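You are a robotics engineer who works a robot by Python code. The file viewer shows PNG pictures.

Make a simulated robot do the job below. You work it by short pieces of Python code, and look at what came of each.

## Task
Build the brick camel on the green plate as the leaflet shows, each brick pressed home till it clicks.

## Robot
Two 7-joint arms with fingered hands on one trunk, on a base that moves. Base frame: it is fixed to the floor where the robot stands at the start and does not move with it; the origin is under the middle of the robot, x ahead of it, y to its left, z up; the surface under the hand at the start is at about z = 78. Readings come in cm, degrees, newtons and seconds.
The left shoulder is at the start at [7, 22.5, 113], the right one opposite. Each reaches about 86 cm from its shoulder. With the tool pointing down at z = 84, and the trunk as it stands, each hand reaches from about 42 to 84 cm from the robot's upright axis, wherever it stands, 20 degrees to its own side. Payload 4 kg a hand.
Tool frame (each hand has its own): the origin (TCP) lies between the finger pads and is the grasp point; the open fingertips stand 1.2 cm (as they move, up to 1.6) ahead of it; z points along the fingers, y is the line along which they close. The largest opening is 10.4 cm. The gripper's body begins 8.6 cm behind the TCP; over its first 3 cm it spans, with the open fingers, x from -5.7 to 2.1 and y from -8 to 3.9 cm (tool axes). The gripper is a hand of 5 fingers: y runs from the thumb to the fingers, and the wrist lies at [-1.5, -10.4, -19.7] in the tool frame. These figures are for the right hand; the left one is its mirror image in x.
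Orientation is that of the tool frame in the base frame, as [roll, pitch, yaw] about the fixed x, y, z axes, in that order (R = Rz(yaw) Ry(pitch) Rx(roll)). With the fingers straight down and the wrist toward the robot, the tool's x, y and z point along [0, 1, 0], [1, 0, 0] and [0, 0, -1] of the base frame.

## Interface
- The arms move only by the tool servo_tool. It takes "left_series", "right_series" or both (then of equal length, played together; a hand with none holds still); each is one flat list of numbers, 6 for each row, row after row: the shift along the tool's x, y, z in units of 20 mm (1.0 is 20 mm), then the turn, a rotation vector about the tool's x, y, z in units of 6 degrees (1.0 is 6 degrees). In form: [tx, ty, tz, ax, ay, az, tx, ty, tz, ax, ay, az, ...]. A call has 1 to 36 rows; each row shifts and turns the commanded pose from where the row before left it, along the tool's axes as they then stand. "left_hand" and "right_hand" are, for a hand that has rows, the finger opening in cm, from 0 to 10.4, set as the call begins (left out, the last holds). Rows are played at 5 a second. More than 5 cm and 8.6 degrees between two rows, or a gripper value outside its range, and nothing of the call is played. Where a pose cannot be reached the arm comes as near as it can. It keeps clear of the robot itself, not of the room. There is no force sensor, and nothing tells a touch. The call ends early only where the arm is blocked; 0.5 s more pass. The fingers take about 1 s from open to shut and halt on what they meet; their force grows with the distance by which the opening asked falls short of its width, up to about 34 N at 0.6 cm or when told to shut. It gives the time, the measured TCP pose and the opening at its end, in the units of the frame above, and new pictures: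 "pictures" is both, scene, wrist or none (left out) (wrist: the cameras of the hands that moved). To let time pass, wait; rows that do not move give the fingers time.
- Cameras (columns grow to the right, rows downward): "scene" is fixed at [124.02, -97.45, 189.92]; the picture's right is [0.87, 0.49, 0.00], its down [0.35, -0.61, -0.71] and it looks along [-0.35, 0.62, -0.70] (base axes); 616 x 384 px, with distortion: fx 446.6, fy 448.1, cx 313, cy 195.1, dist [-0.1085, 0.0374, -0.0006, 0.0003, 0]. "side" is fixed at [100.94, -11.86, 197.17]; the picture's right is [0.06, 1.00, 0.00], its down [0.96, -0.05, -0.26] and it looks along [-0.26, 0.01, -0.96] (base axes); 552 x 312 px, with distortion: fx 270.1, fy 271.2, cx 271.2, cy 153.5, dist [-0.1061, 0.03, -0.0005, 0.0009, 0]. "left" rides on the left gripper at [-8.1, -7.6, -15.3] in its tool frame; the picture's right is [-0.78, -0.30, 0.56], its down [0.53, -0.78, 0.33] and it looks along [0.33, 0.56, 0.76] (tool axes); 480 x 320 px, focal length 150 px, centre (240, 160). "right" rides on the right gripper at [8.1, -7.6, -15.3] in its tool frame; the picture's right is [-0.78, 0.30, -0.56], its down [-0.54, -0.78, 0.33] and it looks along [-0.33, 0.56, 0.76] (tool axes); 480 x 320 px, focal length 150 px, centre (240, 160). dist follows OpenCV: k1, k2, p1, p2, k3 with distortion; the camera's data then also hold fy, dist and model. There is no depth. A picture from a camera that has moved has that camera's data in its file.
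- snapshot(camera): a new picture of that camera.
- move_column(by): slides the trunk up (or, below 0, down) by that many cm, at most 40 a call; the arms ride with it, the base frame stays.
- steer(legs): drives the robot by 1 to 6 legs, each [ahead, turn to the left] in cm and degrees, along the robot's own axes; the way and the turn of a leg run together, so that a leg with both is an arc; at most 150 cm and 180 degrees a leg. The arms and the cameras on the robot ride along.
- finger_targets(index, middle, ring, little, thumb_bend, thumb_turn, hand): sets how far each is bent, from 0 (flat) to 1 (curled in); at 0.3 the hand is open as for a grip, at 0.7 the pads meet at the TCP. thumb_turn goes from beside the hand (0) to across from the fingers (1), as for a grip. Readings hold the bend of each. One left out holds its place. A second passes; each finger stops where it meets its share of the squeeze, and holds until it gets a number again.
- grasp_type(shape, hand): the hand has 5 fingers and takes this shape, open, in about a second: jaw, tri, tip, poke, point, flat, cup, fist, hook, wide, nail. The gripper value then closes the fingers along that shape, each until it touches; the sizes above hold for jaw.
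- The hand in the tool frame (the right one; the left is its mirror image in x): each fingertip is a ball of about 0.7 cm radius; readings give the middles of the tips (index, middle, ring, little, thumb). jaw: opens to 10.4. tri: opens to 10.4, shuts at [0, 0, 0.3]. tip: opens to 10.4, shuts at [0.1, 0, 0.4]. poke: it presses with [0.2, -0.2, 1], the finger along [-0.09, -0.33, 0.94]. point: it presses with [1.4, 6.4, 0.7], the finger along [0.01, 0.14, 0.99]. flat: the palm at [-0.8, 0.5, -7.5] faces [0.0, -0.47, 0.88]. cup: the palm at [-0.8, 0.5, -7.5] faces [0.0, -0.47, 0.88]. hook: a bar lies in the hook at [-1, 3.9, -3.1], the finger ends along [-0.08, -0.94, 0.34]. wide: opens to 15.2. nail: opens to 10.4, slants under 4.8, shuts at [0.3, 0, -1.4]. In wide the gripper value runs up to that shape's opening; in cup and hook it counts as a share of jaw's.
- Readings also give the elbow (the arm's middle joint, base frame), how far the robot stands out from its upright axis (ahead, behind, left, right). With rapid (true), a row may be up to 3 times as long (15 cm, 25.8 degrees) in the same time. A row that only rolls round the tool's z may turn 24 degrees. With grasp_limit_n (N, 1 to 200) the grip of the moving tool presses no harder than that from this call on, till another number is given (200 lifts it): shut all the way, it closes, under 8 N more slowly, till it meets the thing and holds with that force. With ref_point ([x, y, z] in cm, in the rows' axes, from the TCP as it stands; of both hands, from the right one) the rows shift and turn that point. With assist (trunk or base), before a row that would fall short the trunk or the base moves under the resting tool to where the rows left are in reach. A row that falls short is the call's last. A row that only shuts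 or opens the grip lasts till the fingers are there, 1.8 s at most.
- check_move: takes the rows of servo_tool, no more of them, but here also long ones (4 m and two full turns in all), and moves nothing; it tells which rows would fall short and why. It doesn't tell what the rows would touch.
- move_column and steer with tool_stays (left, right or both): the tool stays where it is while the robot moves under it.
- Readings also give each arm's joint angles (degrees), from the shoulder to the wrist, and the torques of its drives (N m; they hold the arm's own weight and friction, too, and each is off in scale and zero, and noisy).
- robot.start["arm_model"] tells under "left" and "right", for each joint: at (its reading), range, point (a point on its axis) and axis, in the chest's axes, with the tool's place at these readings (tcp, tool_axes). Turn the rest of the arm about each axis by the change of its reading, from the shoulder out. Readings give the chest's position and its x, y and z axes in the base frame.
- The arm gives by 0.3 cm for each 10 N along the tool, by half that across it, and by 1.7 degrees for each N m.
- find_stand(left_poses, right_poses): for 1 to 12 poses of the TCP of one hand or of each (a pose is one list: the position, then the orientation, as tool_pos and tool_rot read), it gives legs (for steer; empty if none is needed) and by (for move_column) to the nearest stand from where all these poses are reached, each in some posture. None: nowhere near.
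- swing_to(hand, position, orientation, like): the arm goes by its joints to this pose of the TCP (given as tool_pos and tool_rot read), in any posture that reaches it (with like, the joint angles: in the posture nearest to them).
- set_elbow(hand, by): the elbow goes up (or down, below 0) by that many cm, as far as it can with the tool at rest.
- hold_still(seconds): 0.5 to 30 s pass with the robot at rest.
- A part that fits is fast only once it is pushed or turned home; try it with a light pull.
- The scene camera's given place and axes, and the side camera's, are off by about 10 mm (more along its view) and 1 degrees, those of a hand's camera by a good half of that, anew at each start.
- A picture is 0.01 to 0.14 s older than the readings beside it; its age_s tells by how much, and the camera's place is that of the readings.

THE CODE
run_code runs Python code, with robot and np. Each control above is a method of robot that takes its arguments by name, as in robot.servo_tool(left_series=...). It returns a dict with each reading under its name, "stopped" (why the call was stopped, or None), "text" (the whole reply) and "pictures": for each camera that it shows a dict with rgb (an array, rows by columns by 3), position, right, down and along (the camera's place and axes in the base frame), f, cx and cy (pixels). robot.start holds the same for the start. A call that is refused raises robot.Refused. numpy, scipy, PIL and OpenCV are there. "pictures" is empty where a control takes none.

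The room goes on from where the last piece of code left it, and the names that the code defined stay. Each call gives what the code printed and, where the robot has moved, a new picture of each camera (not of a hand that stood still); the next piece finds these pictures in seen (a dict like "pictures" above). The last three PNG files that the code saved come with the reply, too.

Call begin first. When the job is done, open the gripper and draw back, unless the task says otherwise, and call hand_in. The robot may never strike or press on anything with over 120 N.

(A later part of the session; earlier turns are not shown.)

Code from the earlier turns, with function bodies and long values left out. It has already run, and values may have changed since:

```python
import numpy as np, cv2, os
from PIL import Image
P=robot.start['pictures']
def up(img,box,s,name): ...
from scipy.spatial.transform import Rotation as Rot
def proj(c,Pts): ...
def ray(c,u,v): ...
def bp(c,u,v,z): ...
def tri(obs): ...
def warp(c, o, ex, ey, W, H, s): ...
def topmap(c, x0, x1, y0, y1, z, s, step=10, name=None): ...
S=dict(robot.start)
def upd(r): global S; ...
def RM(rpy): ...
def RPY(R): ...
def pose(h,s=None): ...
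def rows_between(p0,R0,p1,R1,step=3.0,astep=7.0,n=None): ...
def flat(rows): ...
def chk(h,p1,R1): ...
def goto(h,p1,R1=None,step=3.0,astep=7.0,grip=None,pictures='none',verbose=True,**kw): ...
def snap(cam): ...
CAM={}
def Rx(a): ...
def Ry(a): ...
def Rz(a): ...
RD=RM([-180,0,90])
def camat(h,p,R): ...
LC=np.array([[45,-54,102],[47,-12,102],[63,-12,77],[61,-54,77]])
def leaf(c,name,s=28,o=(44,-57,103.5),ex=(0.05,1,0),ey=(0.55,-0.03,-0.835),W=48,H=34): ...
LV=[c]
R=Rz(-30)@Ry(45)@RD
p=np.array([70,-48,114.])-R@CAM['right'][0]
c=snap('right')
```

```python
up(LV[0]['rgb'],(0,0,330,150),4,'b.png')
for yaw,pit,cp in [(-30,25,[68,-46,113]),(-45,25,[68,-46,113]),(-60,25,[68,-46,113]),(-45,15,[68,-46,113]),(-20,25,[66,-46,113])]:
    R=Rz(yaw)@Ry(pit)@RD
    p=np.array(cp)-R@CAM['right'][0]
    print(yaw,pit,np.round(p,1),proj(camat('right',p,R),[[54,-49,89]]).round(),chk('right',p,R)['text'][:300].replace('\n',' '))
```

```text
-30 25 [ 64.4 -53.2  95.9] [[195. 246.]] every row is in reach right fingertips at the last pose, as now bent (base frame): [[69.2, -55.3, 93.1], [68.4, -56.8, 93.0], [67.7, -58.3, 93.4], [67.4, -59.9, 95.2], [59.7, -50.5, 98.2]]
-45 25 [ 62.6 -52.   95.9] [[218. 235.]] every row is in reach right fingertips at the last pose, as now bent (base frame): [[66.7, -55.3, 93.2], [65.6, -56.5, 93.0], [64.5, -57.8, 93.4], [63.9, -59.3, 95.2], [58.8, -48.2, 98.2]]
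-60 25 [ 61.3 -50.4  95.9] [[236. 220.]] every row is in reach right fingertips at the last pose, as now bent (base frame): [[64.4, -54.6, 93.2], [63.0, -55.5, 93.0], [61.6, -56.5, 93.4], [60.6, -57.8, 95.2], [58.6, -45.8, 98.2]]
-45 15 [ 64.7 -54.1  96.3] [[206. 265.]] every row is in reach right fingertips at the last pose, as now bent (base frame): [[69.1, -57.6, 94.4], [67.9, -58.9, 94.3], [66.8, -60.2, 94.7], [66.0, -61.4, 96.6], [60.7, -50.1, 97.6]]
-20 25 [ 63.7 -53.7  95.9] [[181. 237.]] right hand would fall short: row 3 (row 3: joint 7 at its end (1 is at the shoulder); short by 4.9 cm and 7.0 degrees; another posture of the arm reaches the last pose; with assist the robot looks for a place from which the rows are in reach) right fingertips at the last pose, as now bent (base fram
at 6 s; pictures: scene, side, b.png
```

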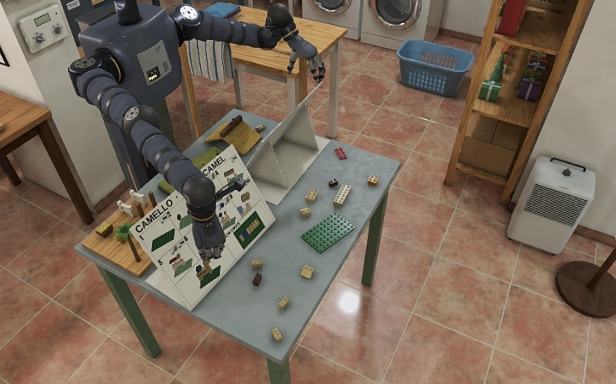

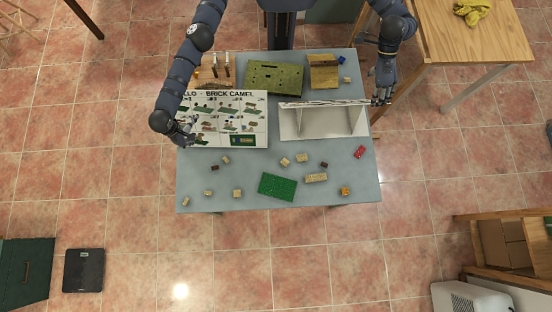

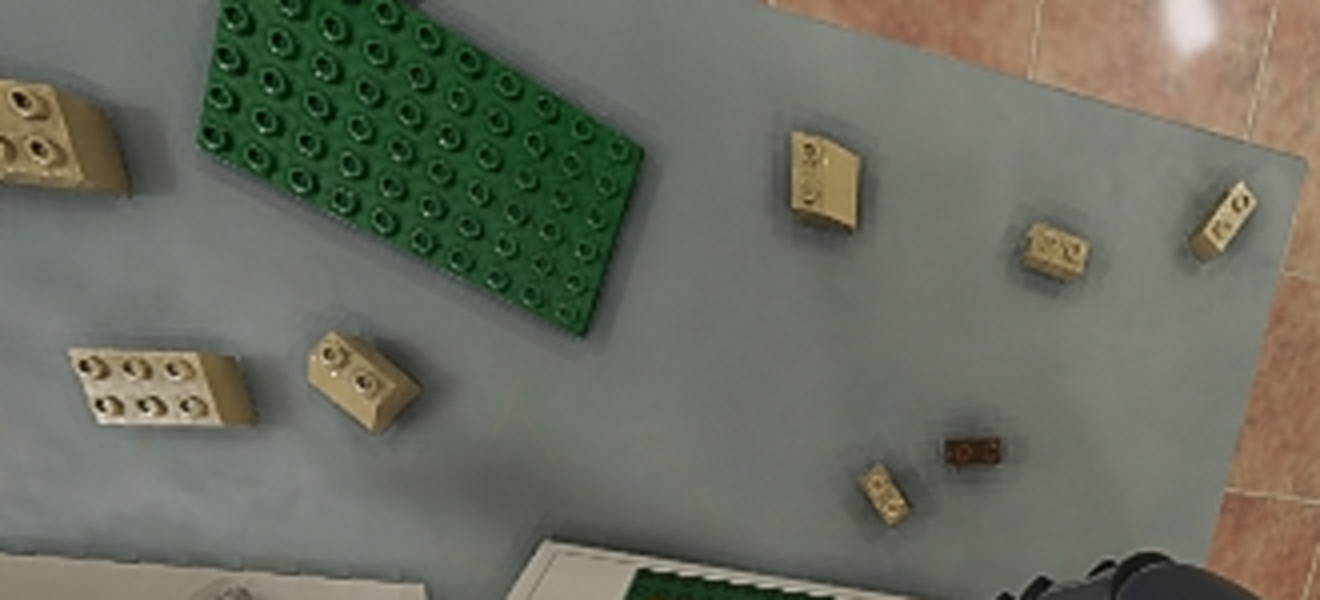

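```python
np.set_printoptions(suppress=True,precision=3,linewidth=150)
R=Rz(-30)@Ry(25)@RD
p=np.array([68,-46,113.])-R@CAM['right'][0]
goto('right',p,R)
c=snap('right');LV.append(c)
leaf(c,'a.png')
print(S['right_joint angles'])
```

```text
right at [ 64.33 -53.23  95.92] [-155.2    0.1   60.3] err [-0.03 -0.05 -0.02] 0.37 w 10.38
[83.2, 35.6, -79.1, 13.0, -99.6, 74.0, -172.8]
at 8 s; pictures: scene, right, side, a.png
```

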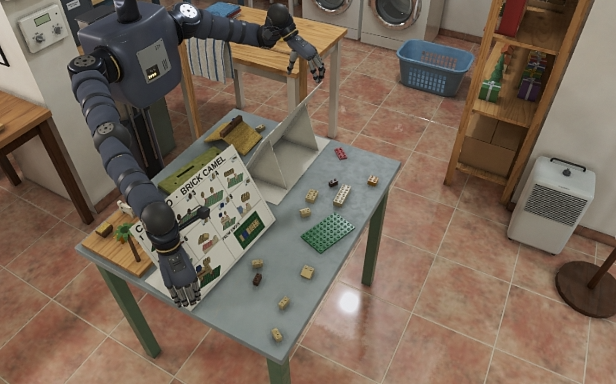

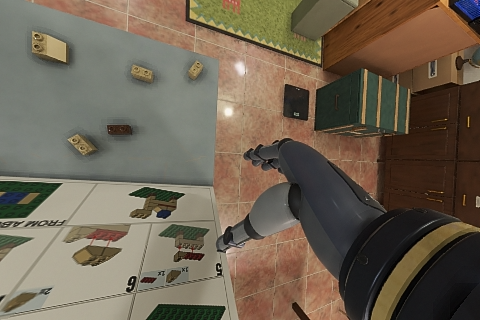

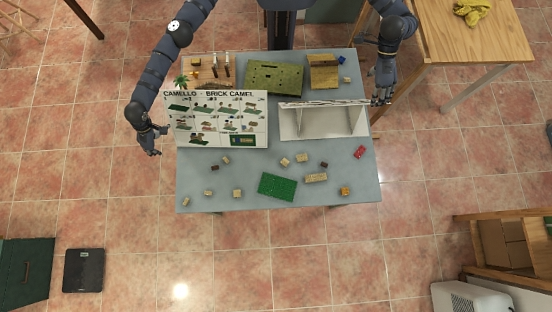

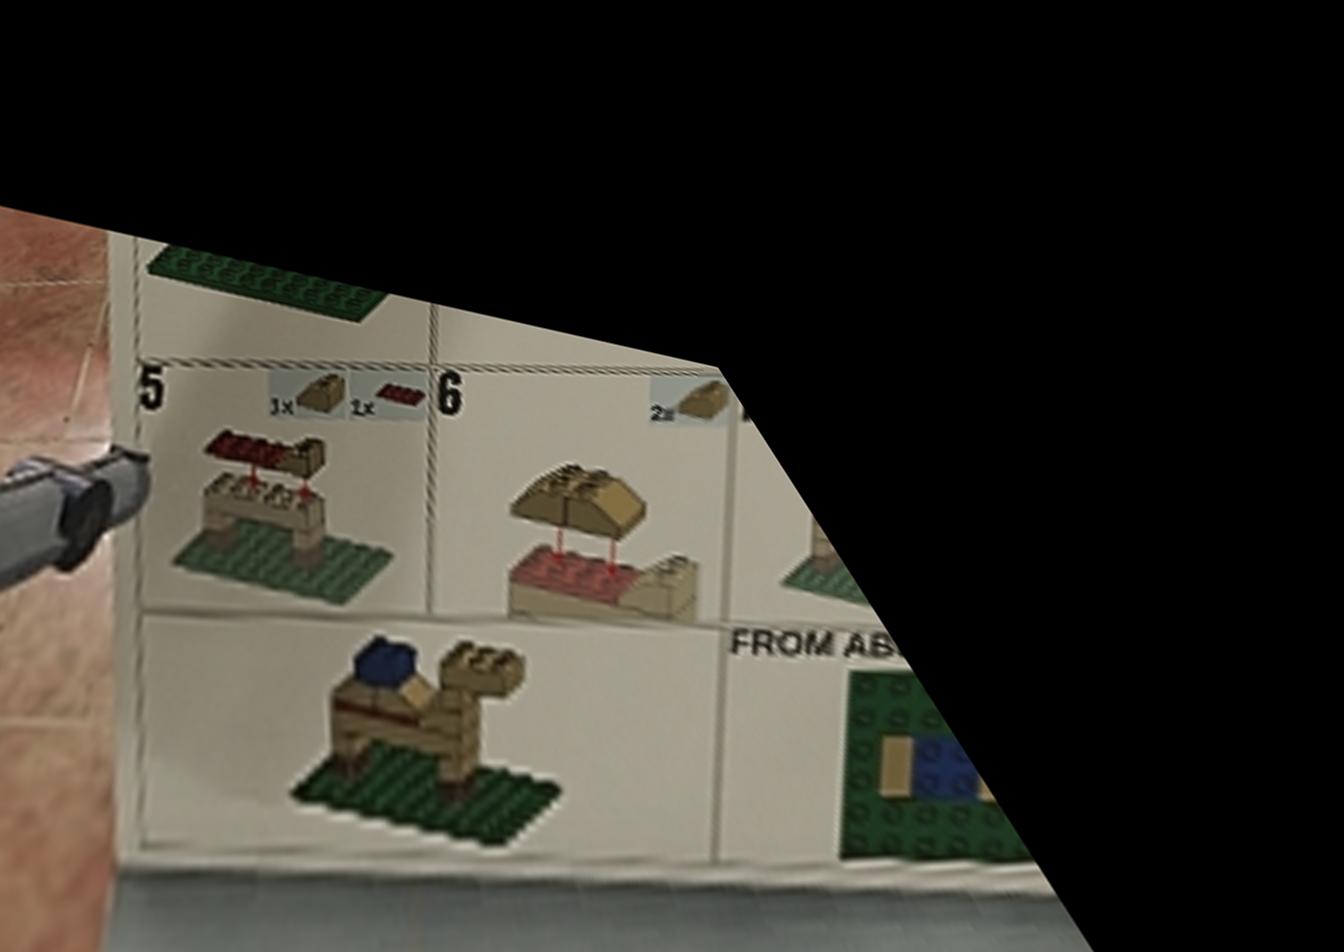

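```python
p,R=pose('right')
goto('right',[62,-40,112],Rz(-15)@Ry(15)@RD)
goto('right',[50,-22,114],RD)
print(S['right_joint angles'])
for yaw,pit,p in [(0,30,[36,35,105]),(0,40,[34,35,105]),(20,30,[34,38,105]),(0,20,[38,36,105])]:
    R=Rz(yaw)@Ry(pit)@RD
    print(yaw,pit,np.round(p,1),proj(camat('left',p,R),[[20,29,78],[32,30,78]]).round().tolist(),chk('left',p,R)['text'][:300].replace('\n',' '))
up(P['side']['rgb'],(150,0,450,110),4,'a.png')
up(seen['scene']['rgb'],(0,0,300,220),4,'b.png')
```

```text
right at [ 62.29 -40.02 112.03] [-164.5    0.1   74.8] err [ 0.29 -0.02  0.03] 0.55 w 10.38
right at [ 49.92 -22.12 113.88] [179.9  -0.2  89.7] err [-0.08 -0.12 -0.12] 0.37 w 10.38
[98.4, 60.0, -79.3, 123.1, -109.7, 85.7, -117.2]
0 30 [ 36  35 105] [[321.0, 200.0], [293.0, 165.0]] every row is in reach left fingertips at the last pose, as now bent (base frame): [[40.9, 34.4, 101.8], [41.0, 36.1, 101.6], [41.2, 37.8, 101.9], [41.9, 39.3, 103.7], [30.8, 35.0, 107.7]]
0 40 [ 34  35 105] [[306.0, 177.0], [279.0, 145.0]] every row is in reach left fingertips at the last pose, as now bent (base frame): [[38.3, 34.4, 101.0], [38.3, 36.1, 100.8], [38.7, 37.8, 101.1], [39.6, 39.3, 102.7], [29.4, 35.0, 108.5]]
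20 30 [ 34  38 105] [[314.0, 205.0], [300.0, 163.0]] every row is in reach left fingertips at the last pose, as now bent (base frame): [[38.8, 39.1, 101.8], [38.3, 40.7, 101.6], [38.0, 42.4, 101.9], [38.1, 44.1, 103.7], [29.2, 36.2, 107.7]]
0 20 [ 38  36 105] [[344.0, 227.0], [310.0, 185.0]] every row is in reach left fingertips at the last pose, as now bent (base frame): [[43.4, 35.5, 102.7], [43.5, 37.2, 102.5], [43.7, 38.9, 102.9], [44.1, 40.4, 104.8], [32.4, 36.0, 106.7]]
at 12 s; pictures: scene, right, side, a.png, b.png
```

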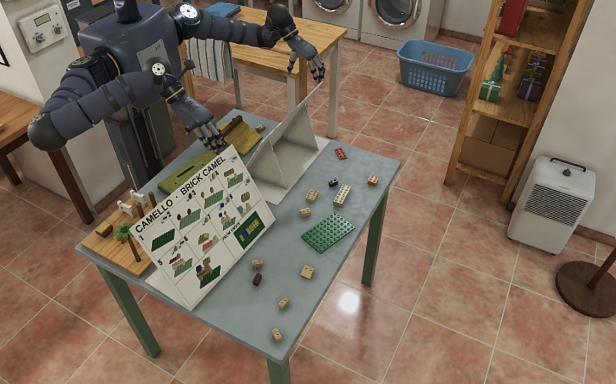

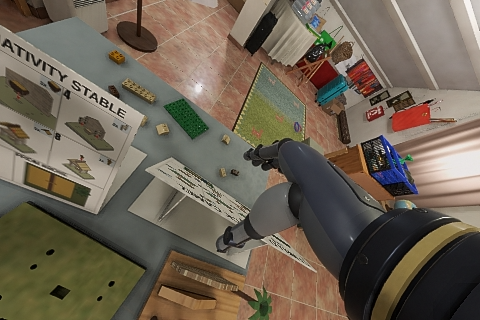

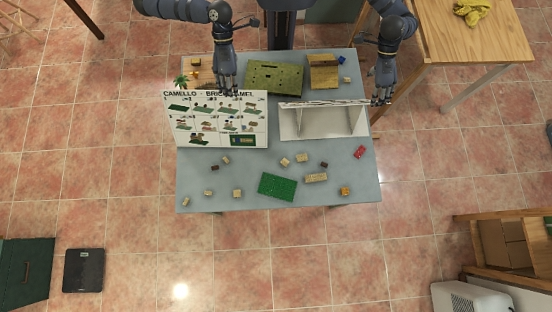

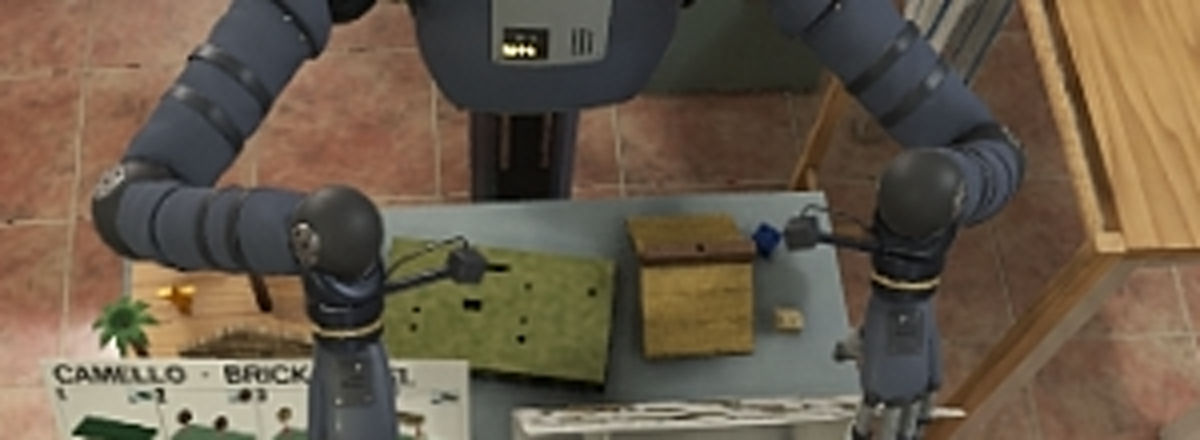

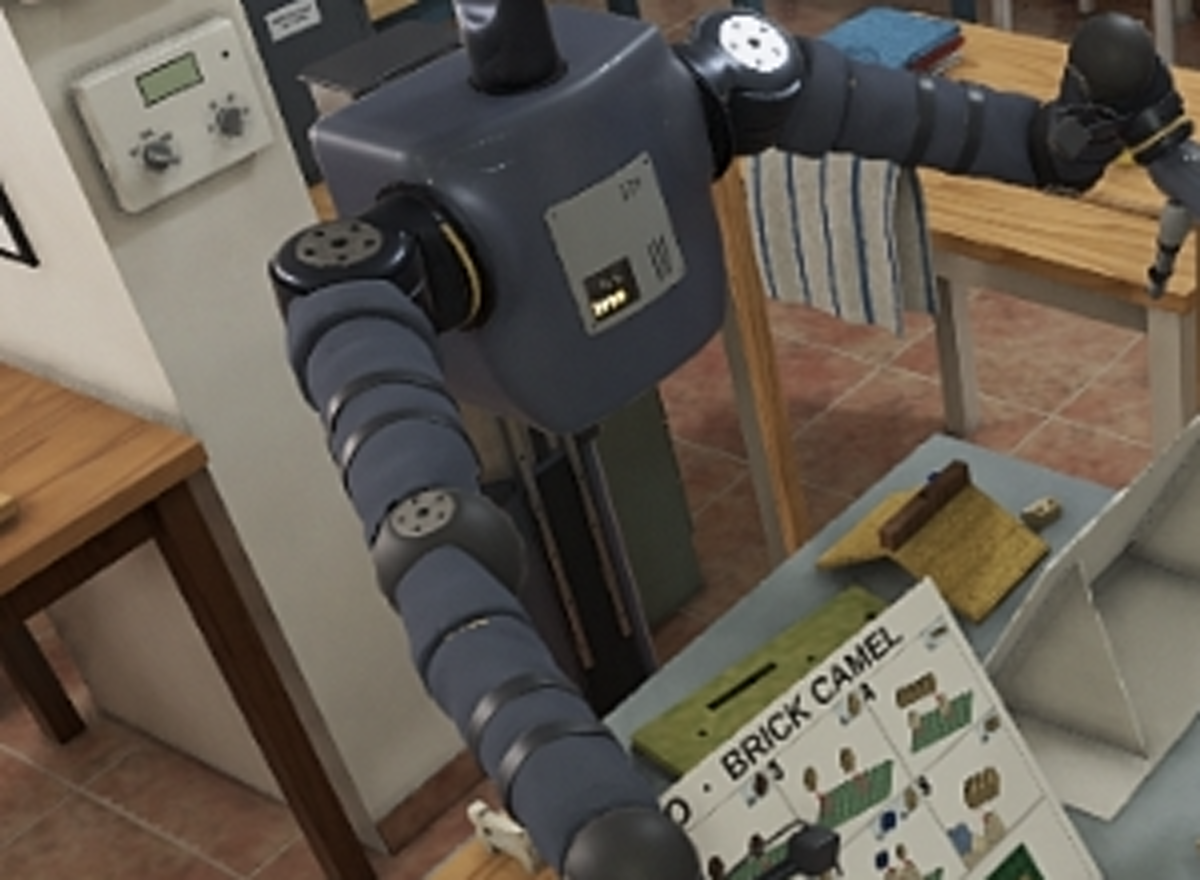

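```python
print(bp(P['side'],330,23,0),bp(P['side'],355,23,0),bp(P['scene'],90,222,0),bp(P['scene'],175,147,0),bp(P['scene'],200,137,0))
r=upd(robot.steer(legs=[[-24,0]]));print(r['text'])
```

```text
[-70.96   50.805   0.   ] [-70.324  73.71    0.   ] [-73.864 -13.356   0.   ] [-77.199  64.748   0.   ] [-69.245  82.041   0.   ]
t: 14.4
left_tool_pos: [30.61, 26.9, 110.86]
left_tool_rot: [-180.0, 0.0, 90.0]
left_gripper_width: 10.37
left_shape: jaw
left_bend: [0.3, 0.3, 0.3, 0.3, 0.3, 0.97]
left_fingertips: [[-0.59, 5.78, 0.24], [1.11, 5.9, 0.4], [2.89, 6.08, 0.07], [4.34, 5.77, -1.86], [-0.02, -5.89, 0.15]]
left_joint angles: [55.2, 46.9, -29.4, 113.5, 50.6, -101.3, 37.7]
left_joint torques: [11.05, 6.04, 4.06, 1.75, -0.55, 0.52, 0.0]
left_elbow: [2.92, 46.02, 111.34]
right_tool_pos: [25.67, -22.11, 114.18]
right_tool_rot: [179.9, -0.3, 89.7]
right_gripper_width: 10.38
right_shape: jaw
right_bend: [0.3, 0.3, 0.3, 0.3, 0.3, 0.97]
right_fingertips: [[0.56, 5.83, 0.29], [-1.1, 5.92, 0.34], [-2.79, 5.9, 0.0], [-4.31, 5.7, -1.89], [-0.02, -5.9, 0.2]]
right_joint angles: [98.4, 60.0, -79.3, 123.0, -109.6, 85.7, -117.3]
right_joint torques: [16.04, -3.22, 7.83, -2.34, -0.45, -0.5, 0.28]
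right_elbow: [0.85, -49.85, 126.68]
trunk travel left (down, up): [-72.9, 21.1]
robot x, y, heading: [-24.26, 0.26, 0.1]
stands out: [62.3, 27.0, 54.0, 57.0]
chest position: [-24.25, 0.01, 123.45]
chest axes: [[1.0, 0.0, 0.0009], [0.0, 1.0, 0.0], [-0.0009, 0.0, 1.0]]
at 14 s; pictures: scene, right, left, side
```

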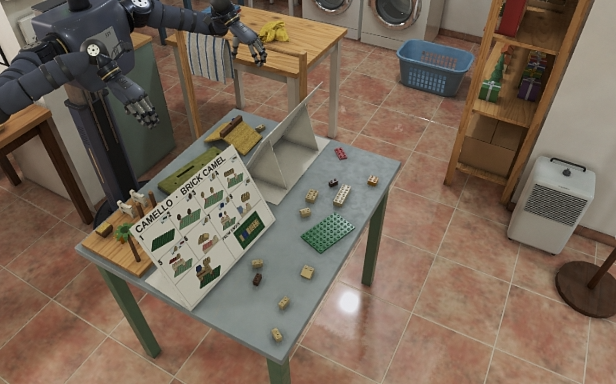

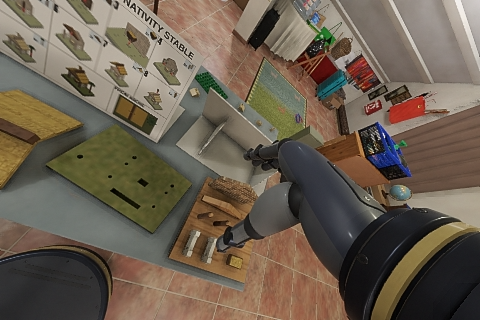

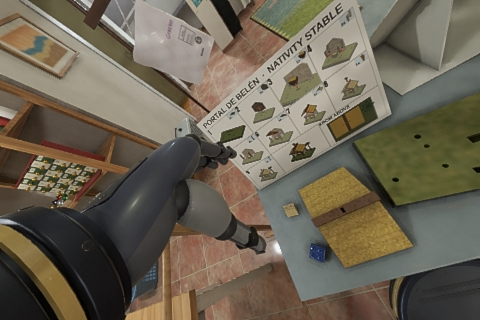

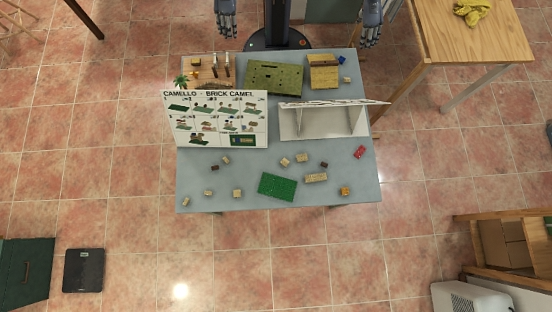

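```python
def view(h):
    c=snap(h);c=dict(c);c['tool']=pose(h);c['hand']=h;return c
NV=[]
for p,R in [([27,36,98],Ry(15)@RD),([22,38,92],RD),([28,33,92],Rz(20)@Ry(15)@RD)]:
    print(chk('left',p,R)['text'][:100])
    goto('left',p,R);NV.append(view('left'))
    print(S['left_elbow'])
for i,c in enumerate(NV):
    up(c['rgb'],(160,60,480,320),3,'abc'[i]+'.png')
```

```text
every row is in reach
left fingertips at the last pose, as now bent (base frame): [[32.5, 35.4, 96.1
left at [26.81 36.06 97.82] [-165.     0.2   90. ] err [-0.19  0.06 -0.18] 0.2 w 10.37
[-4.62, 49.87, 110.11]
every row is in reach
left fingertips at the last pose, as now bent (base frame): [[28.0, 37.4, 91.8
left at [22.14 37.95 92.2 ] [180.   -0.1  89.9] err [ 0.14 -0.05  0.2 ] 0.14 w 10.39
[-14.95, 54.39, 114.89]
every row is in reach
left fingertips at the last pose, as now bent (base frame): [[33.4, 34.4, 90.1
left at [28.17 33.19 91.91] [-165.    -0.3  110.3] err [ 0.17  0.19 -0.09] 0.42 w 10.39
[-3.43, 46.65, 105.4]
at 18 s; pictures: scene, left, side, a.png, b.png, c.png
```

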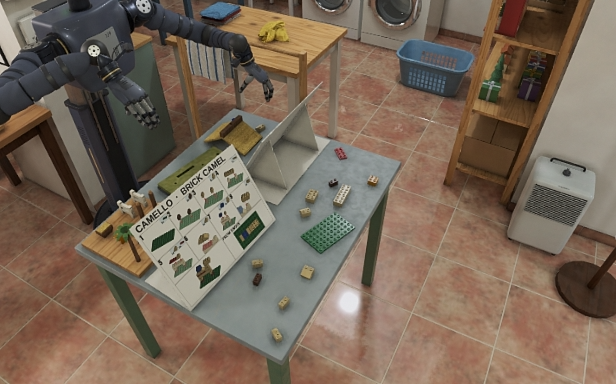

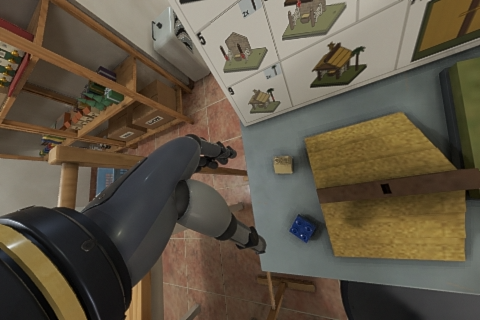

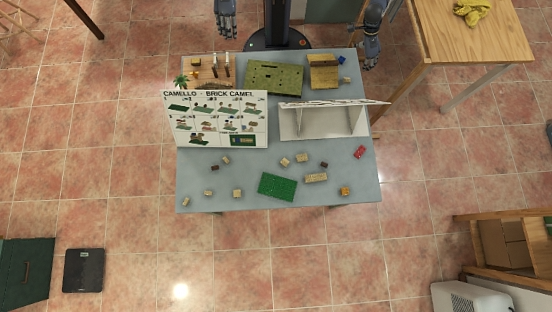

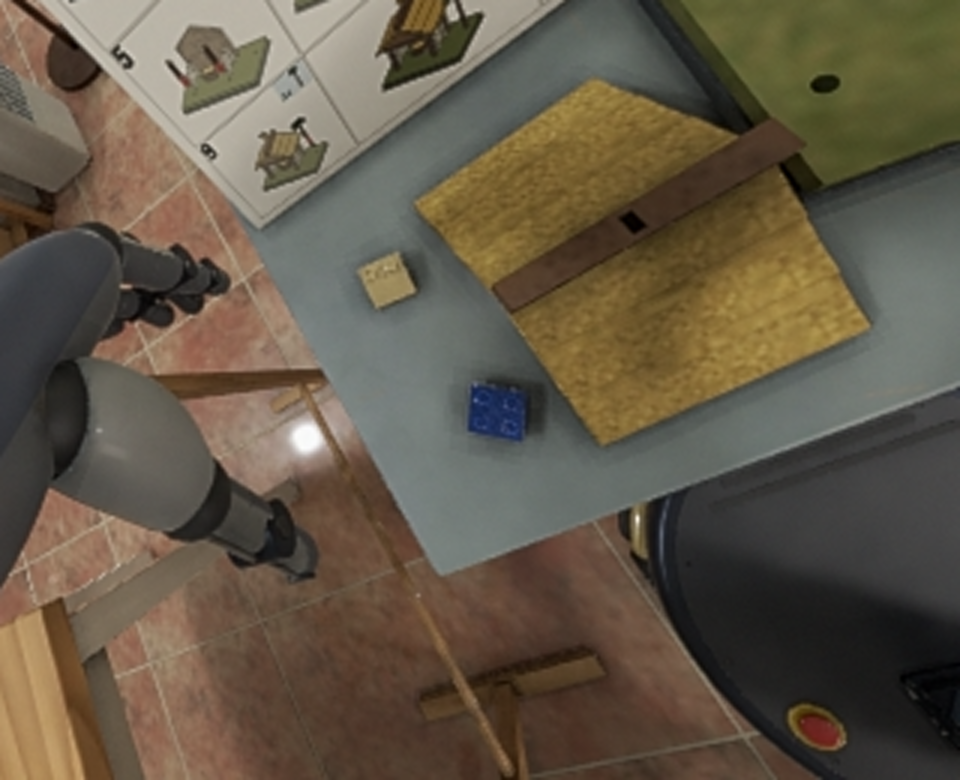

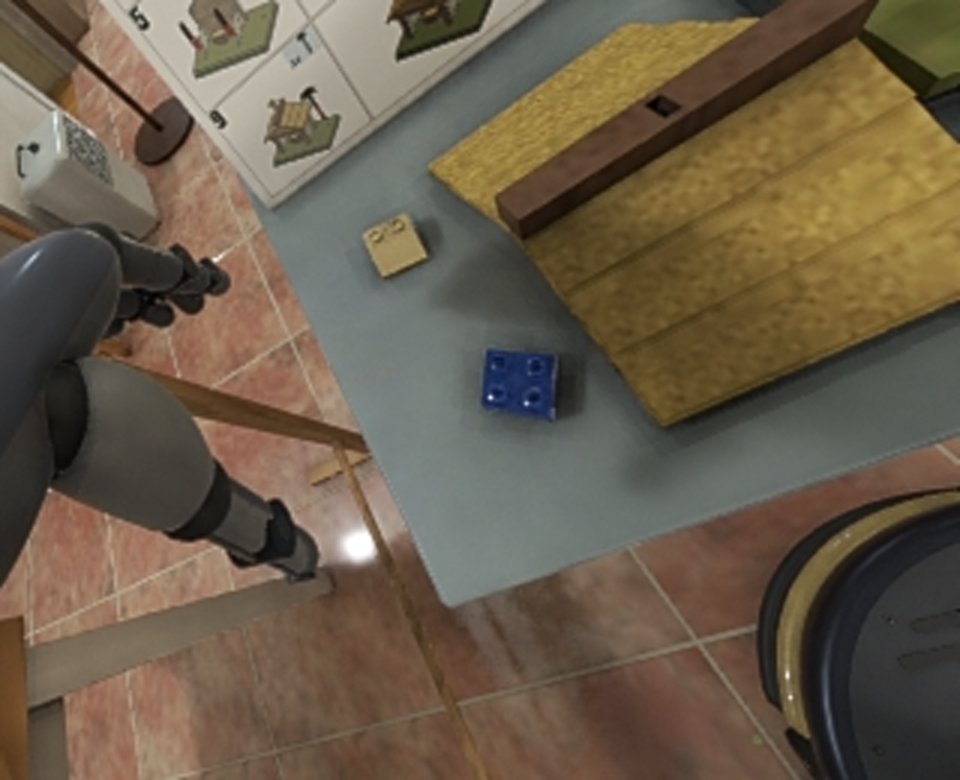

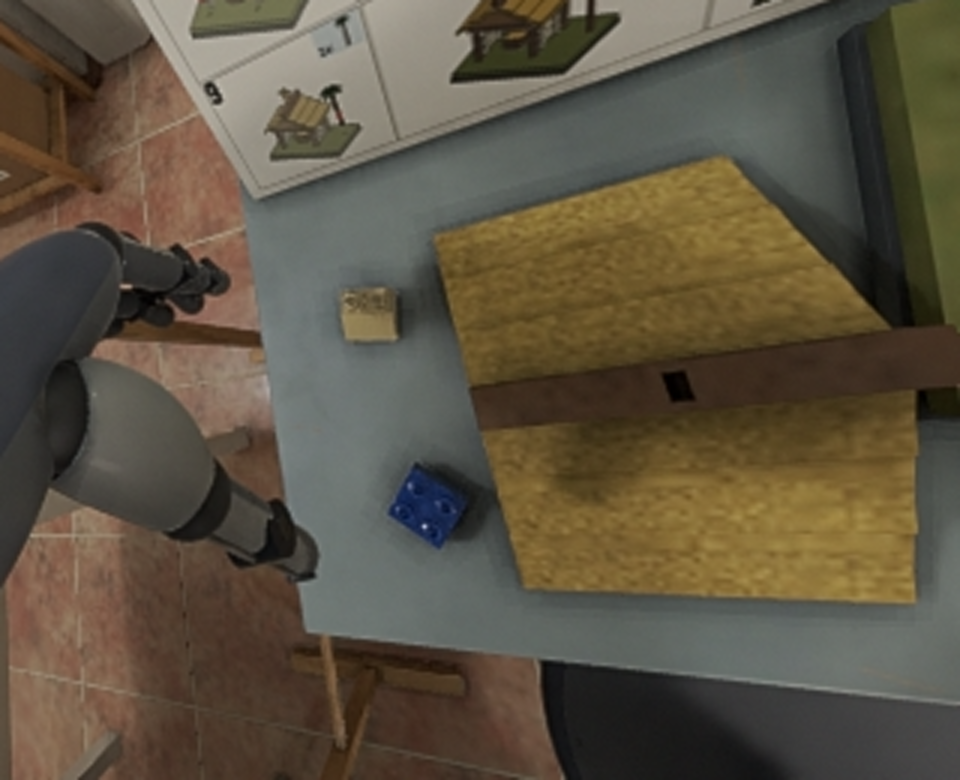

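```python
def U(u,v,box=(160,60),s=3): return (box[0]+(u+0.5)/s-0.5,box[1]+(v+0.5)/s-0.5)
F={'tablecorner':[(442,575),(450,606),(306,632)],
'roofnearL':[(602,446),(665,427),(524,589)],
'rooffarL':[(415,204),(428,168),(434,236)],
'ridge1':[(492,290),(497,197),(471,389)],
'hole':[(631,222),(663,105),(678,386)],
'blueA':[(471,382),(486,349),(417,464)],
'blueB':[(468,433),(482,406),(389,512)],
'blueC':[(523,441),(553,419),(440,548)],
'blueD':[(527,390),(558,354),(469,498)],
'slopeNL':[(379,308),(384,278),(343,341)],
'slopeNR':[(416,291),(427,256),(397,340)],
'slopeFL':[(359,269),(362,235),(340,292)],
'slopeFR':[(398,251),(405,212),(397,288)],
'leafcorner':[(261,229),(271,210),(256,200)]}
for k,v in F.items():
    obs=[(c,)+U(*q) for c,q in zip(NV,v)]
    X=tri(obs);print(k,X,[np.round(proj(c,X)[0]-[u,w],1) for c,u,w in obs])
for c in NV: print(c['position'],c['age_s'], c['tool'][1].T@(c['position']-c['tool'][0]))
```

```text
tablecorner [11.901 37.752 77.813] [array([0.7, 0.4]), array([-1.1, -0.2]), array([ 0.2, -0.3])]
roofnearL [15.655 24.535 78.643] [array([1.2, 0.4]), array([-0.7, -0.1]), array([-0.7, -0.6])]
rooffarL [35.817 24.877 78.391] [array([ 0.6, -0.1]), array([-0.1,  0.1]), array([-0.5, -0.2])]
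ridge1 [26.528 24.749 85.796] [array([ 1.7, -1.1]), array([-0.7,  0.7]), array([-1.5,  0.1])]
hole [25.898 17.903 86.054] [array([ 1.9, -0.1]), array([-0.3, -0. ]), array([-2.2, -0.8])]
blueA [22.386 28.755 78.999] [array([1.2, 0.1]), array([0.4, 0. ]), array([-1.6, -0.8])]
blueB [19.686 30.754 79.289] [array([ 1. , -0.4]), array([-0.3,  0.4]), array([-0.8, -0.2])]
blueC [17.768 28.22  79.2  ] [array([0.9, 0.4]), array([-0.5, -0.1]), array([-0.4, -0.5])]
blueD [20.425 26.169 79.279] [array([1.1, 0.2]), array([-0.6,  0.1]), array([-0.6, -0.5])]
slopeNL [30.27  31.593 78.368] [array([0.1, 0.5]), array([-0.7, -0.1]), array([ 0.6, -0.2])]
slopeNR [29.858 28.412 78.363] [array([1. , 0.2]), array([-0.2,  0.1]), array([-0.8, -0.7])]
slopeFL [33.477 31.099 79.496] [array([0.4, 0.4]), array([ 0. , -0.1]), array([-0.3, -0.5])]
slopeFR [33.013 27.8   79.413] [array([1.1, 0. ]), array([ 0.6, -0. ]), array([-1.8, -0.6])]
leafcorner [42.401 36.674 77.869] [array([ 0.3, -0. ]), array([-0.2,  0.1]), array([-0.1, -0.1])]
[ 23.46  28.   114.56] 0.049 [ -8.118  -7.561 -15.275]
[ 14.36  29.58 107.31] 0.02 [ -8.357  -7.765 -15.125]
[ 27.65  24.01 108.53] 0.024 [ -8.342  -7.86  -15.146]
at 18 s; pictures: none, as the robot has not moved
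```

```python
r=upd(robot.grasp_type(shape='tri',hand='left'));print(r['left_fingertips'],r['left_bend'],r['left_tool_pos'],r['left_tool_rot'])
def grip(h,w,n=1,**kw):
    r=upd(robot.servo_tool(**{h+'_series':[0.]*6*n,h+'_hand':w},**kw));return r
def tips(h,s=None):
    s=s or S;p,R=pose(h,s);return p+np.array(s[h+'_fingertips'])@R.T
def crop(c,box,s):
    x0,y0,x1,y1=box
    return cv2.resize(np.ascontiguousarray(c['rgb'][y0:y1,x0:x1]),None,fx=s,fy=s,interpolation=cv2.INTER_CUBIC)
def toC(uv,box,s): return (np.asarray(uv)-np.array(box[:2])+0.5)*s-0.5
def drawtips(c,box,s):
    im=crop(c,box,s)
    for T in c['tips']:
        q=toC(proj(c,T)[0],box,s);rad=0.7*c['f']/((T-c['position'])@c['along'])*s
        cv2.circle(im,(int(q[0]),int(q[1])),int(rad),(255,255,0),1,cv2.LINE_AA)
    return im
def view(h):
    c=dict(snap(h));c['tool']=pose(h);c['hand']=h;c['tips']=tips(h);c['S']={k:v for k,v in S.items() if k!='pictures'};return c
ims=[]
for w in [5.0,3.2,1.6]:
    r=grip('left',w,3);print(r['left_gripper_width'],r['left_fingertips'],r['left_tool_pos'],r['left_tool_rot'])
    c=view('left');print(c['tool'][1].T@(c['position']-c['tool'][0]))
    ims.append(drawtips(c,(180,130,280,250),5))
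Image.fromarray(np.hstack(ims)).save('a.png')
```

```text
[[-0.87, 5.82, 0.23], [0.89, 5.91, 0.39], [2.48, -0.68, -5.22], [3.62, -0.98, -5.66], [-0.02, -5.89, 0.15]] [0.31, 0.3, 0.93, 0.93, 0.3, 0.97] [28.15, 33.19, 91.88] [-165.0, -0.2, 110.2]
4.88 [[-0.85, 3.2, 0.42], [0.92, 3.17, 0.29], [2.52, -0.71, -5.51], [3.63, -0.79, -6.2], [-0.05, -3.28, 0.29]] [28.14, 33.19, 91.89] [-165.0, -0.2, 110.2]
[ -8.294  -7.906 -15.284]
3.18 [[-0.89, 2.37, 0.38], [0.88, 2.3, 0.36], [2.52, -0.71, -5.51], [3.61, -0.84, -6.08], [0.01, -2.41, 0.35]] [28.14, 33.2, 91.88] [-165.0, -0.2, 110.2]
[ -8.304  -7.912 -15.292]
1.47 [[-0.91, 1.51, 0.3], [0.91, 1.44, 0.47], [2.52, -0.71, -5.51], [3.59, -0.86, -6.25], [-0.01, -1.63, 0.24]] [28.14, 33.2, 91.88] [-165.0, -0.2, 110.2]
[ -8.304  -7.912 -15.292]
at 24 s; pictures: scene, left, side, a.png
```

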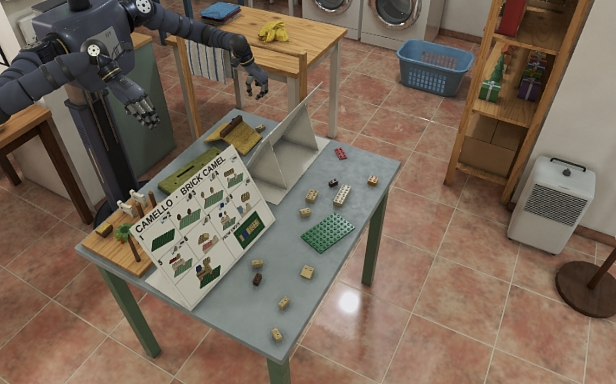

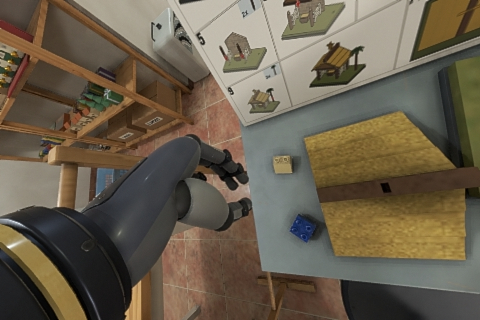

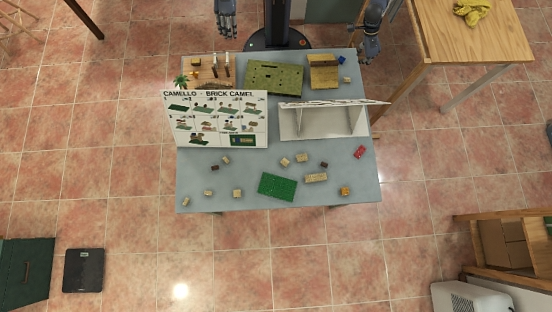

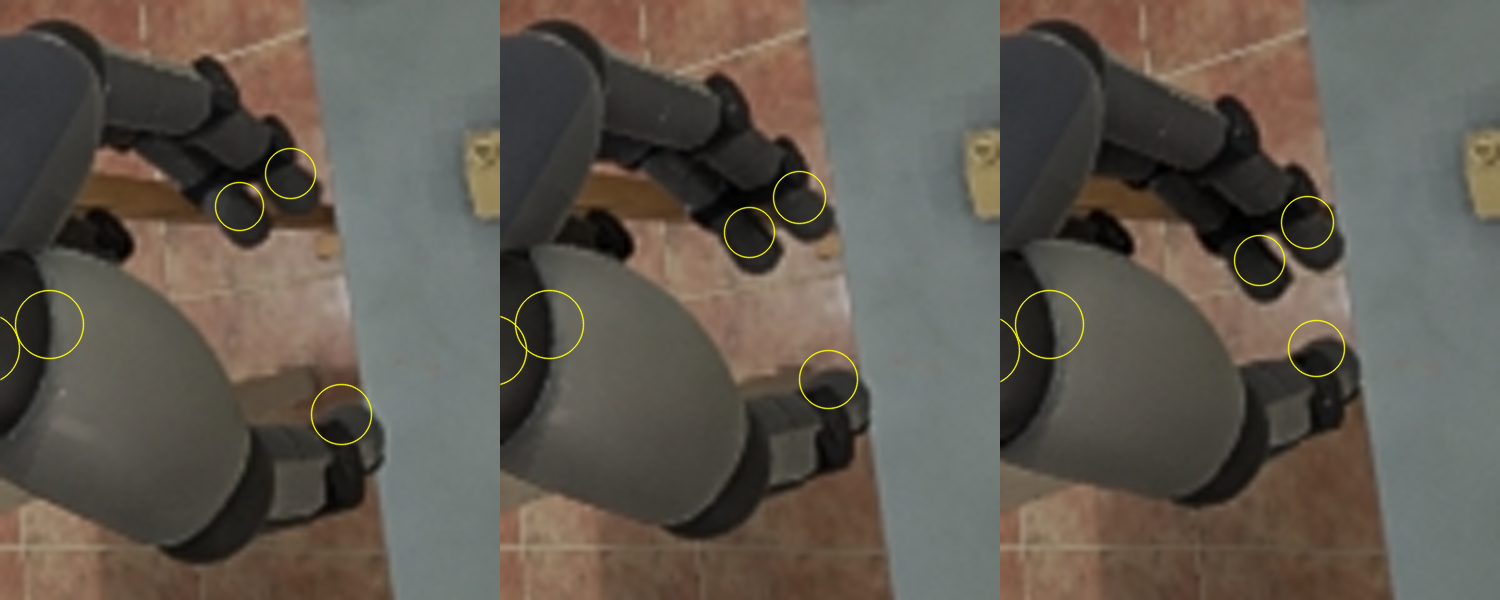

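```python
TIPV={'left':[],'right':[]}
for w in [10.4,7.5,5.0,1.6]:
    grip('left',w,3);TIPV['left'].append(view('left'))
CV={'left':[],'right':[]}
grip('left',3.2,2)
for p,R in [([28,31,94],Rz(50)@Ry(10)@RD),([24,28,95],Rz(70)@RD),([26,24,97],Rz(40)@Rx(-20)@RD),([28,24,96],Rz(0)@Ry(25)@RD),([28,22,96],Rz(-25)@Ry(5)@RD),([28,20,96],Rz(0)@Ry(-20)@RD),([26,30,96],Rz(20)@Rx(20)@RD)]:
    t=chk('left',p,R)['text']
    if not t.startswith('every'): print(t[:200]);continue
    goto('left',p,R);upd(robot.hold_still(seconds=0.5));c=view('left');CV['left'].append(c)
    Rt=c['tool'][1];M=Rt.T@np.stack([c['right'],c['down'],c['along']],1)
    print(S['left_elbow'],Rt.T@(c['position']-c['tool'][0]),np.degrees(Rot.from_matrix(CAM['left'][1].T@M).as_rotvec()))
def mosaic(ims,n):
    ims=list(ims)
    while len(ims)%n: ims.append(np.zeros_like(ims[0]))
    return np.vstack([np.hstack(ims[i:i+n]) for i in range(0,len(ims),n)])
Image.fromarray(mosaic([c['rgb'] for c in CV['left']],3)).save('a.png')
```

```text
left at [27.99 30.86 94.05] [-169.9    0.4  139.9] err [-0.01 -0.14  0.05] 0.42 w 3.09
[-0.98, 43.44, 103.52] [ -8.128  -7.772 -15.206] [-0.027 -0.197 -0.085]
left at [23.81 28.01 95.  ] [179.5  -0.2 160.4] err [-0.19  0.01  0.  ] 0.67 w 3.09
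[4.74, 46.23, 115.71] [ -8.091  -7.67  -15.24 ] [ 0.128 -0.021  0.081]
left at [26.04 23.91 97.  ] [179.8  20.  130. ] err [ 0.04 -0.09  0.  ] 0.2 w 3.09
[-1.21, 50.82, 117.74] [ -8.264  -7.772 -15.161] [-0.005 -0.108 -0.016]
left at [28.17 23.88 95.95] [-155.4    0.1   89.8] err [ 0.17 -0.12 -0.05] 0.46 w 3.09
[4.37, 47.09, 119.74] [ -8.204  -7.609 -15.267] [ 0.063 -0.133  0.108]
left at [28.06 22.06 96.1 ] [-174.9   -0.1   65.1] err [0.06 0.06 0.1 ] 0.17 w 3.09
[-0.0, 49.96, 119.55] [ -8.223  -7.706 -15.161] [-0.026 -0.155  0.162]
left at [27.9  20.05 96.09] [159.8   0.3  89.9] err [-0.1   0.05  0.09] 0.37 w 3.09
[-0.7, 49.81, 114.6] [ -8.272  -7.624 -15.265] [ 0.046 -0.076  0.177]
left at [26.08 29.89 96.06] [-179.8  -20.1  110.2] err [ 0.08 -0.11  0.06] 0.34 w 3.09
[2.55, 48.23, 116.36] [ -8.224  -7.743 -15.191] [-0.012 -0.197  0.082]
at 46 s; pictures: scene, left, side, a.png
```

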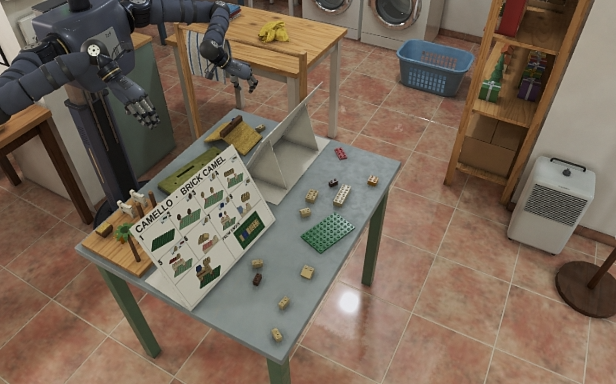

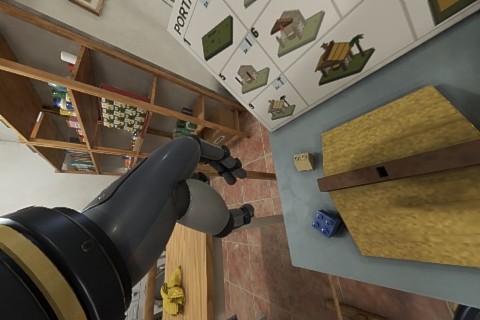

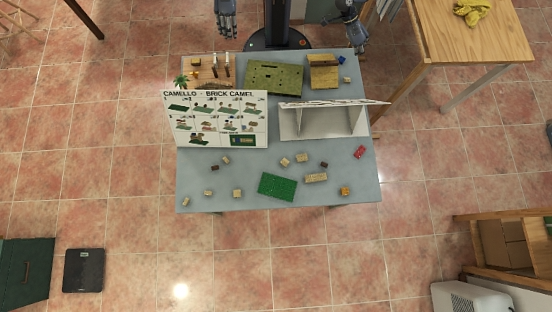

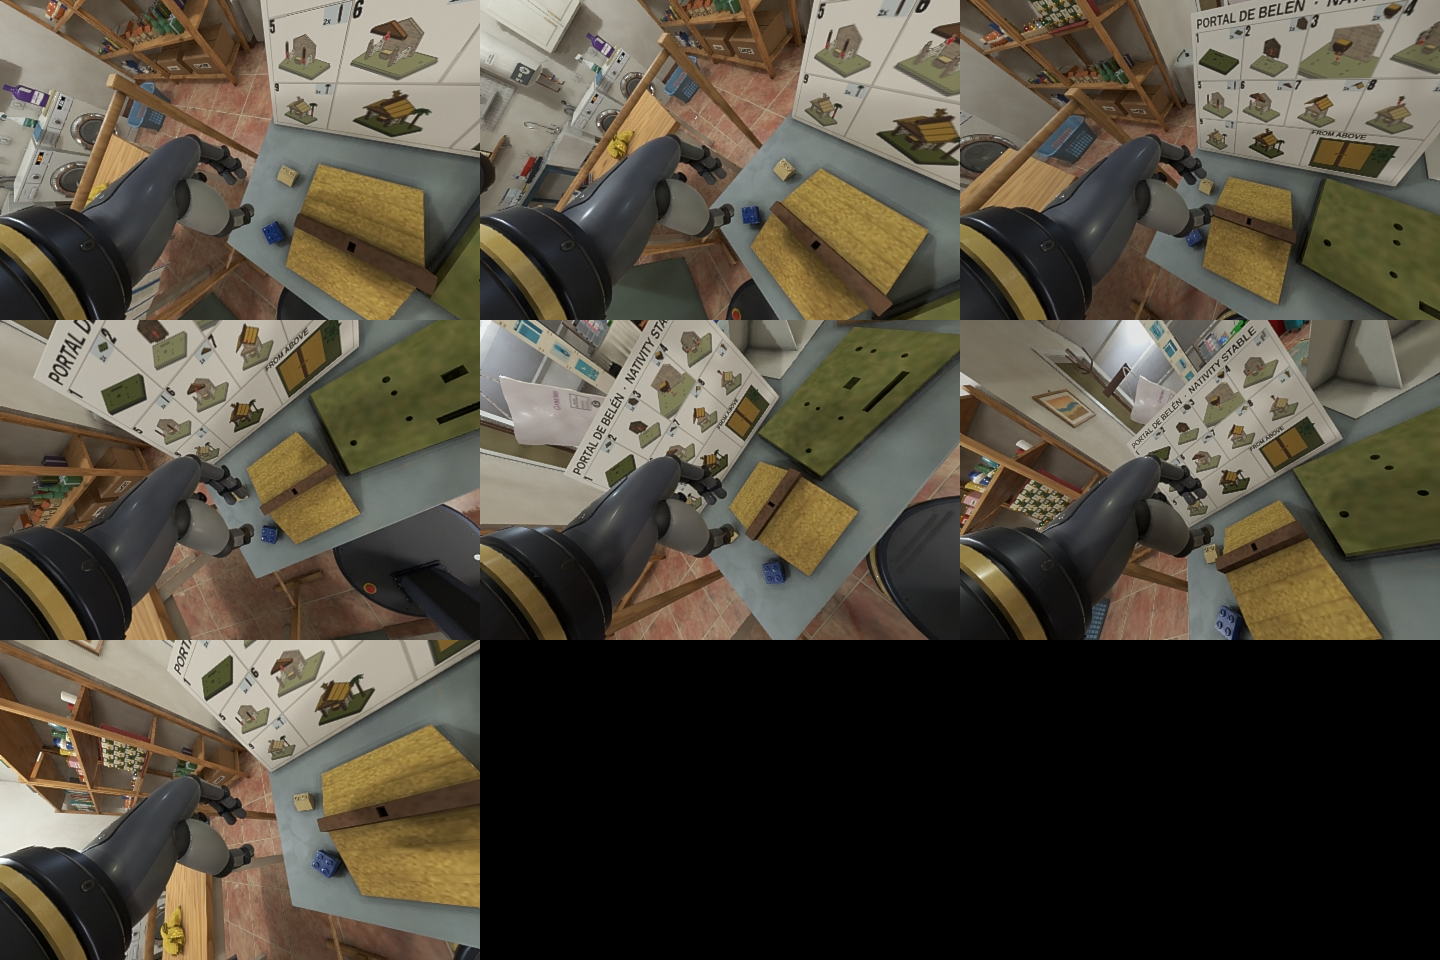

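```python
from scipy.optimize import least_squares
sift=cv2.SIFT_create(contrastThreshold=0.02)
def handmask(h):
    m=np.ones((320,480),np.uint8)*255
    poly=np.array([[0,200],[80,200],[150,145],[190,128],[235,140],[262,180],[275,260],[230,250],[170,240],[140,290],[130,320],[0,320]])
    if h=='right': poly=poly*[-1,1]+[480,0]
    cv2.fillPoly(m,[poly.astype(np.int32)],0);return m
def planefeat(c,o,ex,ey,W,H,s):
    im=warp(c,o,ex,ey,W,H,s);m=warp(dict(c,rgb=handmask(c['hand'])),o,ex,ey,W,H,s)
    m=cv2.erode((m>250).astype(np.uint8)*255,np.ones((9,9)))
    k,d=sift.detectAndCompute(cv2.cvtColor(im,cv2.COLOR_RGB2GRAY),m)
    if d is None: return np.zeros((0,2)),np.zeros((0,2)),np.zeros((0,128),np.float32)
    q=np.array([x.pt for x in k])-0.25;q/=s
    X=np.asarray(o)+q[:,:1]*np.asarray(ex)+q[:,1:]*np.asarray(ey)
    return q,proj(c,X),d
def pairmatches(V,planes,maxd=2.0):
    M=[]
    for pl in planes:
        Fs=[planefeat(c,*pl) for c in V]
        for i in range(len(V)):
            for j in range(i+1,len(V)):
                if len(Fs[i][0])<5 or len(Fs[j][0])<5: continue
                for a in cv2.BFMatcher().knnMatch(Fs[i][2],Fs[j][2],k=2):
                    if len(a)==2 and a[0].distance<0.65*a[1].distance and np.linalg.norm(Fs[i][0][a[0].queryIdx]-Fs[j][0][a[0].trainIdx])<maxd:
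                        M.append([i,j,*Fs[i][1][a[0].queryIdx],*Fs[j][1][a[0].trainIdx]])
    return np.array(M)
def camM(c): return np.stack([c['right'],c['down'],c['along']],1)
def rv(v): return Rot.from_rotvec(np.radians(v)).as_matrix()
def nominal(V):
    t=np.mean([c['tool'][1].T@(c['position']-c['tool'][0]) for c in V],0)
    R=Rot.from_matrix([c['tool'][1].T@camM(c) for c in V]).mean().as_matrix();return t,R
def toolavg(c,nom):
    # mean of the two readings of the tool pose
    R2=camM(c)@nom[1].T;R=Rot.from_matrix([R2,c['tool'][1]]).mean().as_matrix()
    return 0.5*(c['tool'][0]+c['position']-R@nom[0]),R
V=CV['left']+NV
for c in NV: c['hand']='left'
NOM={'left':nominal(V)};print(NOM)
ey=np.array([-0.33,0,-0.944])
planes=[([51.5,38,103.5],[0,-1,0],ey,44,28,12),([10,-20,80],[0,1,0],[1,0,0],58,32,12)]
M=pairmatches(V,planes,3.0);print(len(M))
Image.fromarray(mosaic([warp(c,*planes[0]) for c in V[:6]],3)).save('a.png')
def ba(V,M,nom,extra=None):
    T=[toolavg(c,nom) for c in V];I=M[:,0].astype(int);J=M[:,1].astype(int)
    a=np.c_[(M[:,2]-240)/149.8,(M[:,3]-160)/149.8,np.ones(len(M))];b=np.c_[(M[:,4]-240)/149.8,(M[:,5]-160)/149.8,np.ones(len(M))]
    def res(x):
        t=nom[0]+x[:3];Rc=nom[1]@rv(x[3:6]);d=x[6:].reshape(-1,6)
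        Rs=np.array([T[i][1]@rv(d[i,3:]) for i in range(len(V))]);C=np.array([T[i][0]+d[i,:3] for i in range(len(V))])+Rs@t;Rs=Rs@Rc
        A=np.einsum('nij,nj->ni',Rs[I],a);B=np.einsum('nij,nj->ni',Rs[J],b);bl=C[J]-C[I]
        e=np.einsum('ni,ni->n',np.cross(bl,A),B)
        g1=np.einsum('nji,nj->ni',Rs[J],np.cross(bl,A))[:,:2];g2=np.einsum('nji,nj->ni',Rs[I],np.cross(B,bl))[:,:2]
        e=e/np.sqrt((g1**2).sum(1)+(g2**2).sum(1))*149.8
        e=np.sign(e)*np.sqrt(np.log1p((e/0.4)**2))
        out=[e,x[:3]/0.5,x[3:6]/0.6,(d[:,:3]/0.05).ravel(),(d[:,3:]/0.1).ravel()]
        if extra: out.append(extra(t,Rc))
        return np.concatenate(out)
    s=least_squares(res,np.zeros(6+6*len(V)))
    cov=np.linalg.inv(s.jac.T@s.jac)
    print('dx',s.x[:6],'sd',np.sqrt(np.diag(cov))[:6],'med',np.median(abs(s.fun[:len(M)])));print(s.x[6:].reshape(-1,6).std(0))
    return (nom[0]+s.x[:3],nom[1]@rv(s.x[3:6])),s
HE={}
HE['left'],s=ba(V,M,NOM['left'])
def cal(c):
    h=c['hand'];p,R=toolavg(c,NOM[h]);t,Rc=HE[h];Mx=R@Rc
    d=dict(c);d.update(position=p+R@t,right=Mx[:,0],down=Mx[:,1],along=Mx[:,2],tool=(p,R),tips=p+np.array(c['S'][h+'_fingertips'])@R.T if 'S' in c else None);return d
Image.fromarray(np.hstack([drawtips(cal(c),(200,130,280,270),5) for c in TIPV['left']])).save('b.png')
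```

```text
{'left': (array([ -8.222,  -7.708, -15.204]), array([[-0.776,  0.535,  0.334],
       [-0.297, -0.777,  0.556],
       [ 0.557,  0.332,  0.761]]))}
7445
dx [-0.     0.387  0.036  0.091  0.161  0.032] sd [0.046 0.046 0.076 0.079 0.072 0.101] med 0.20144732352018818
[0.036 0.043 0.04  0.045 0.063 0.049]
at 46 s; pictures: a.png, b.png
```

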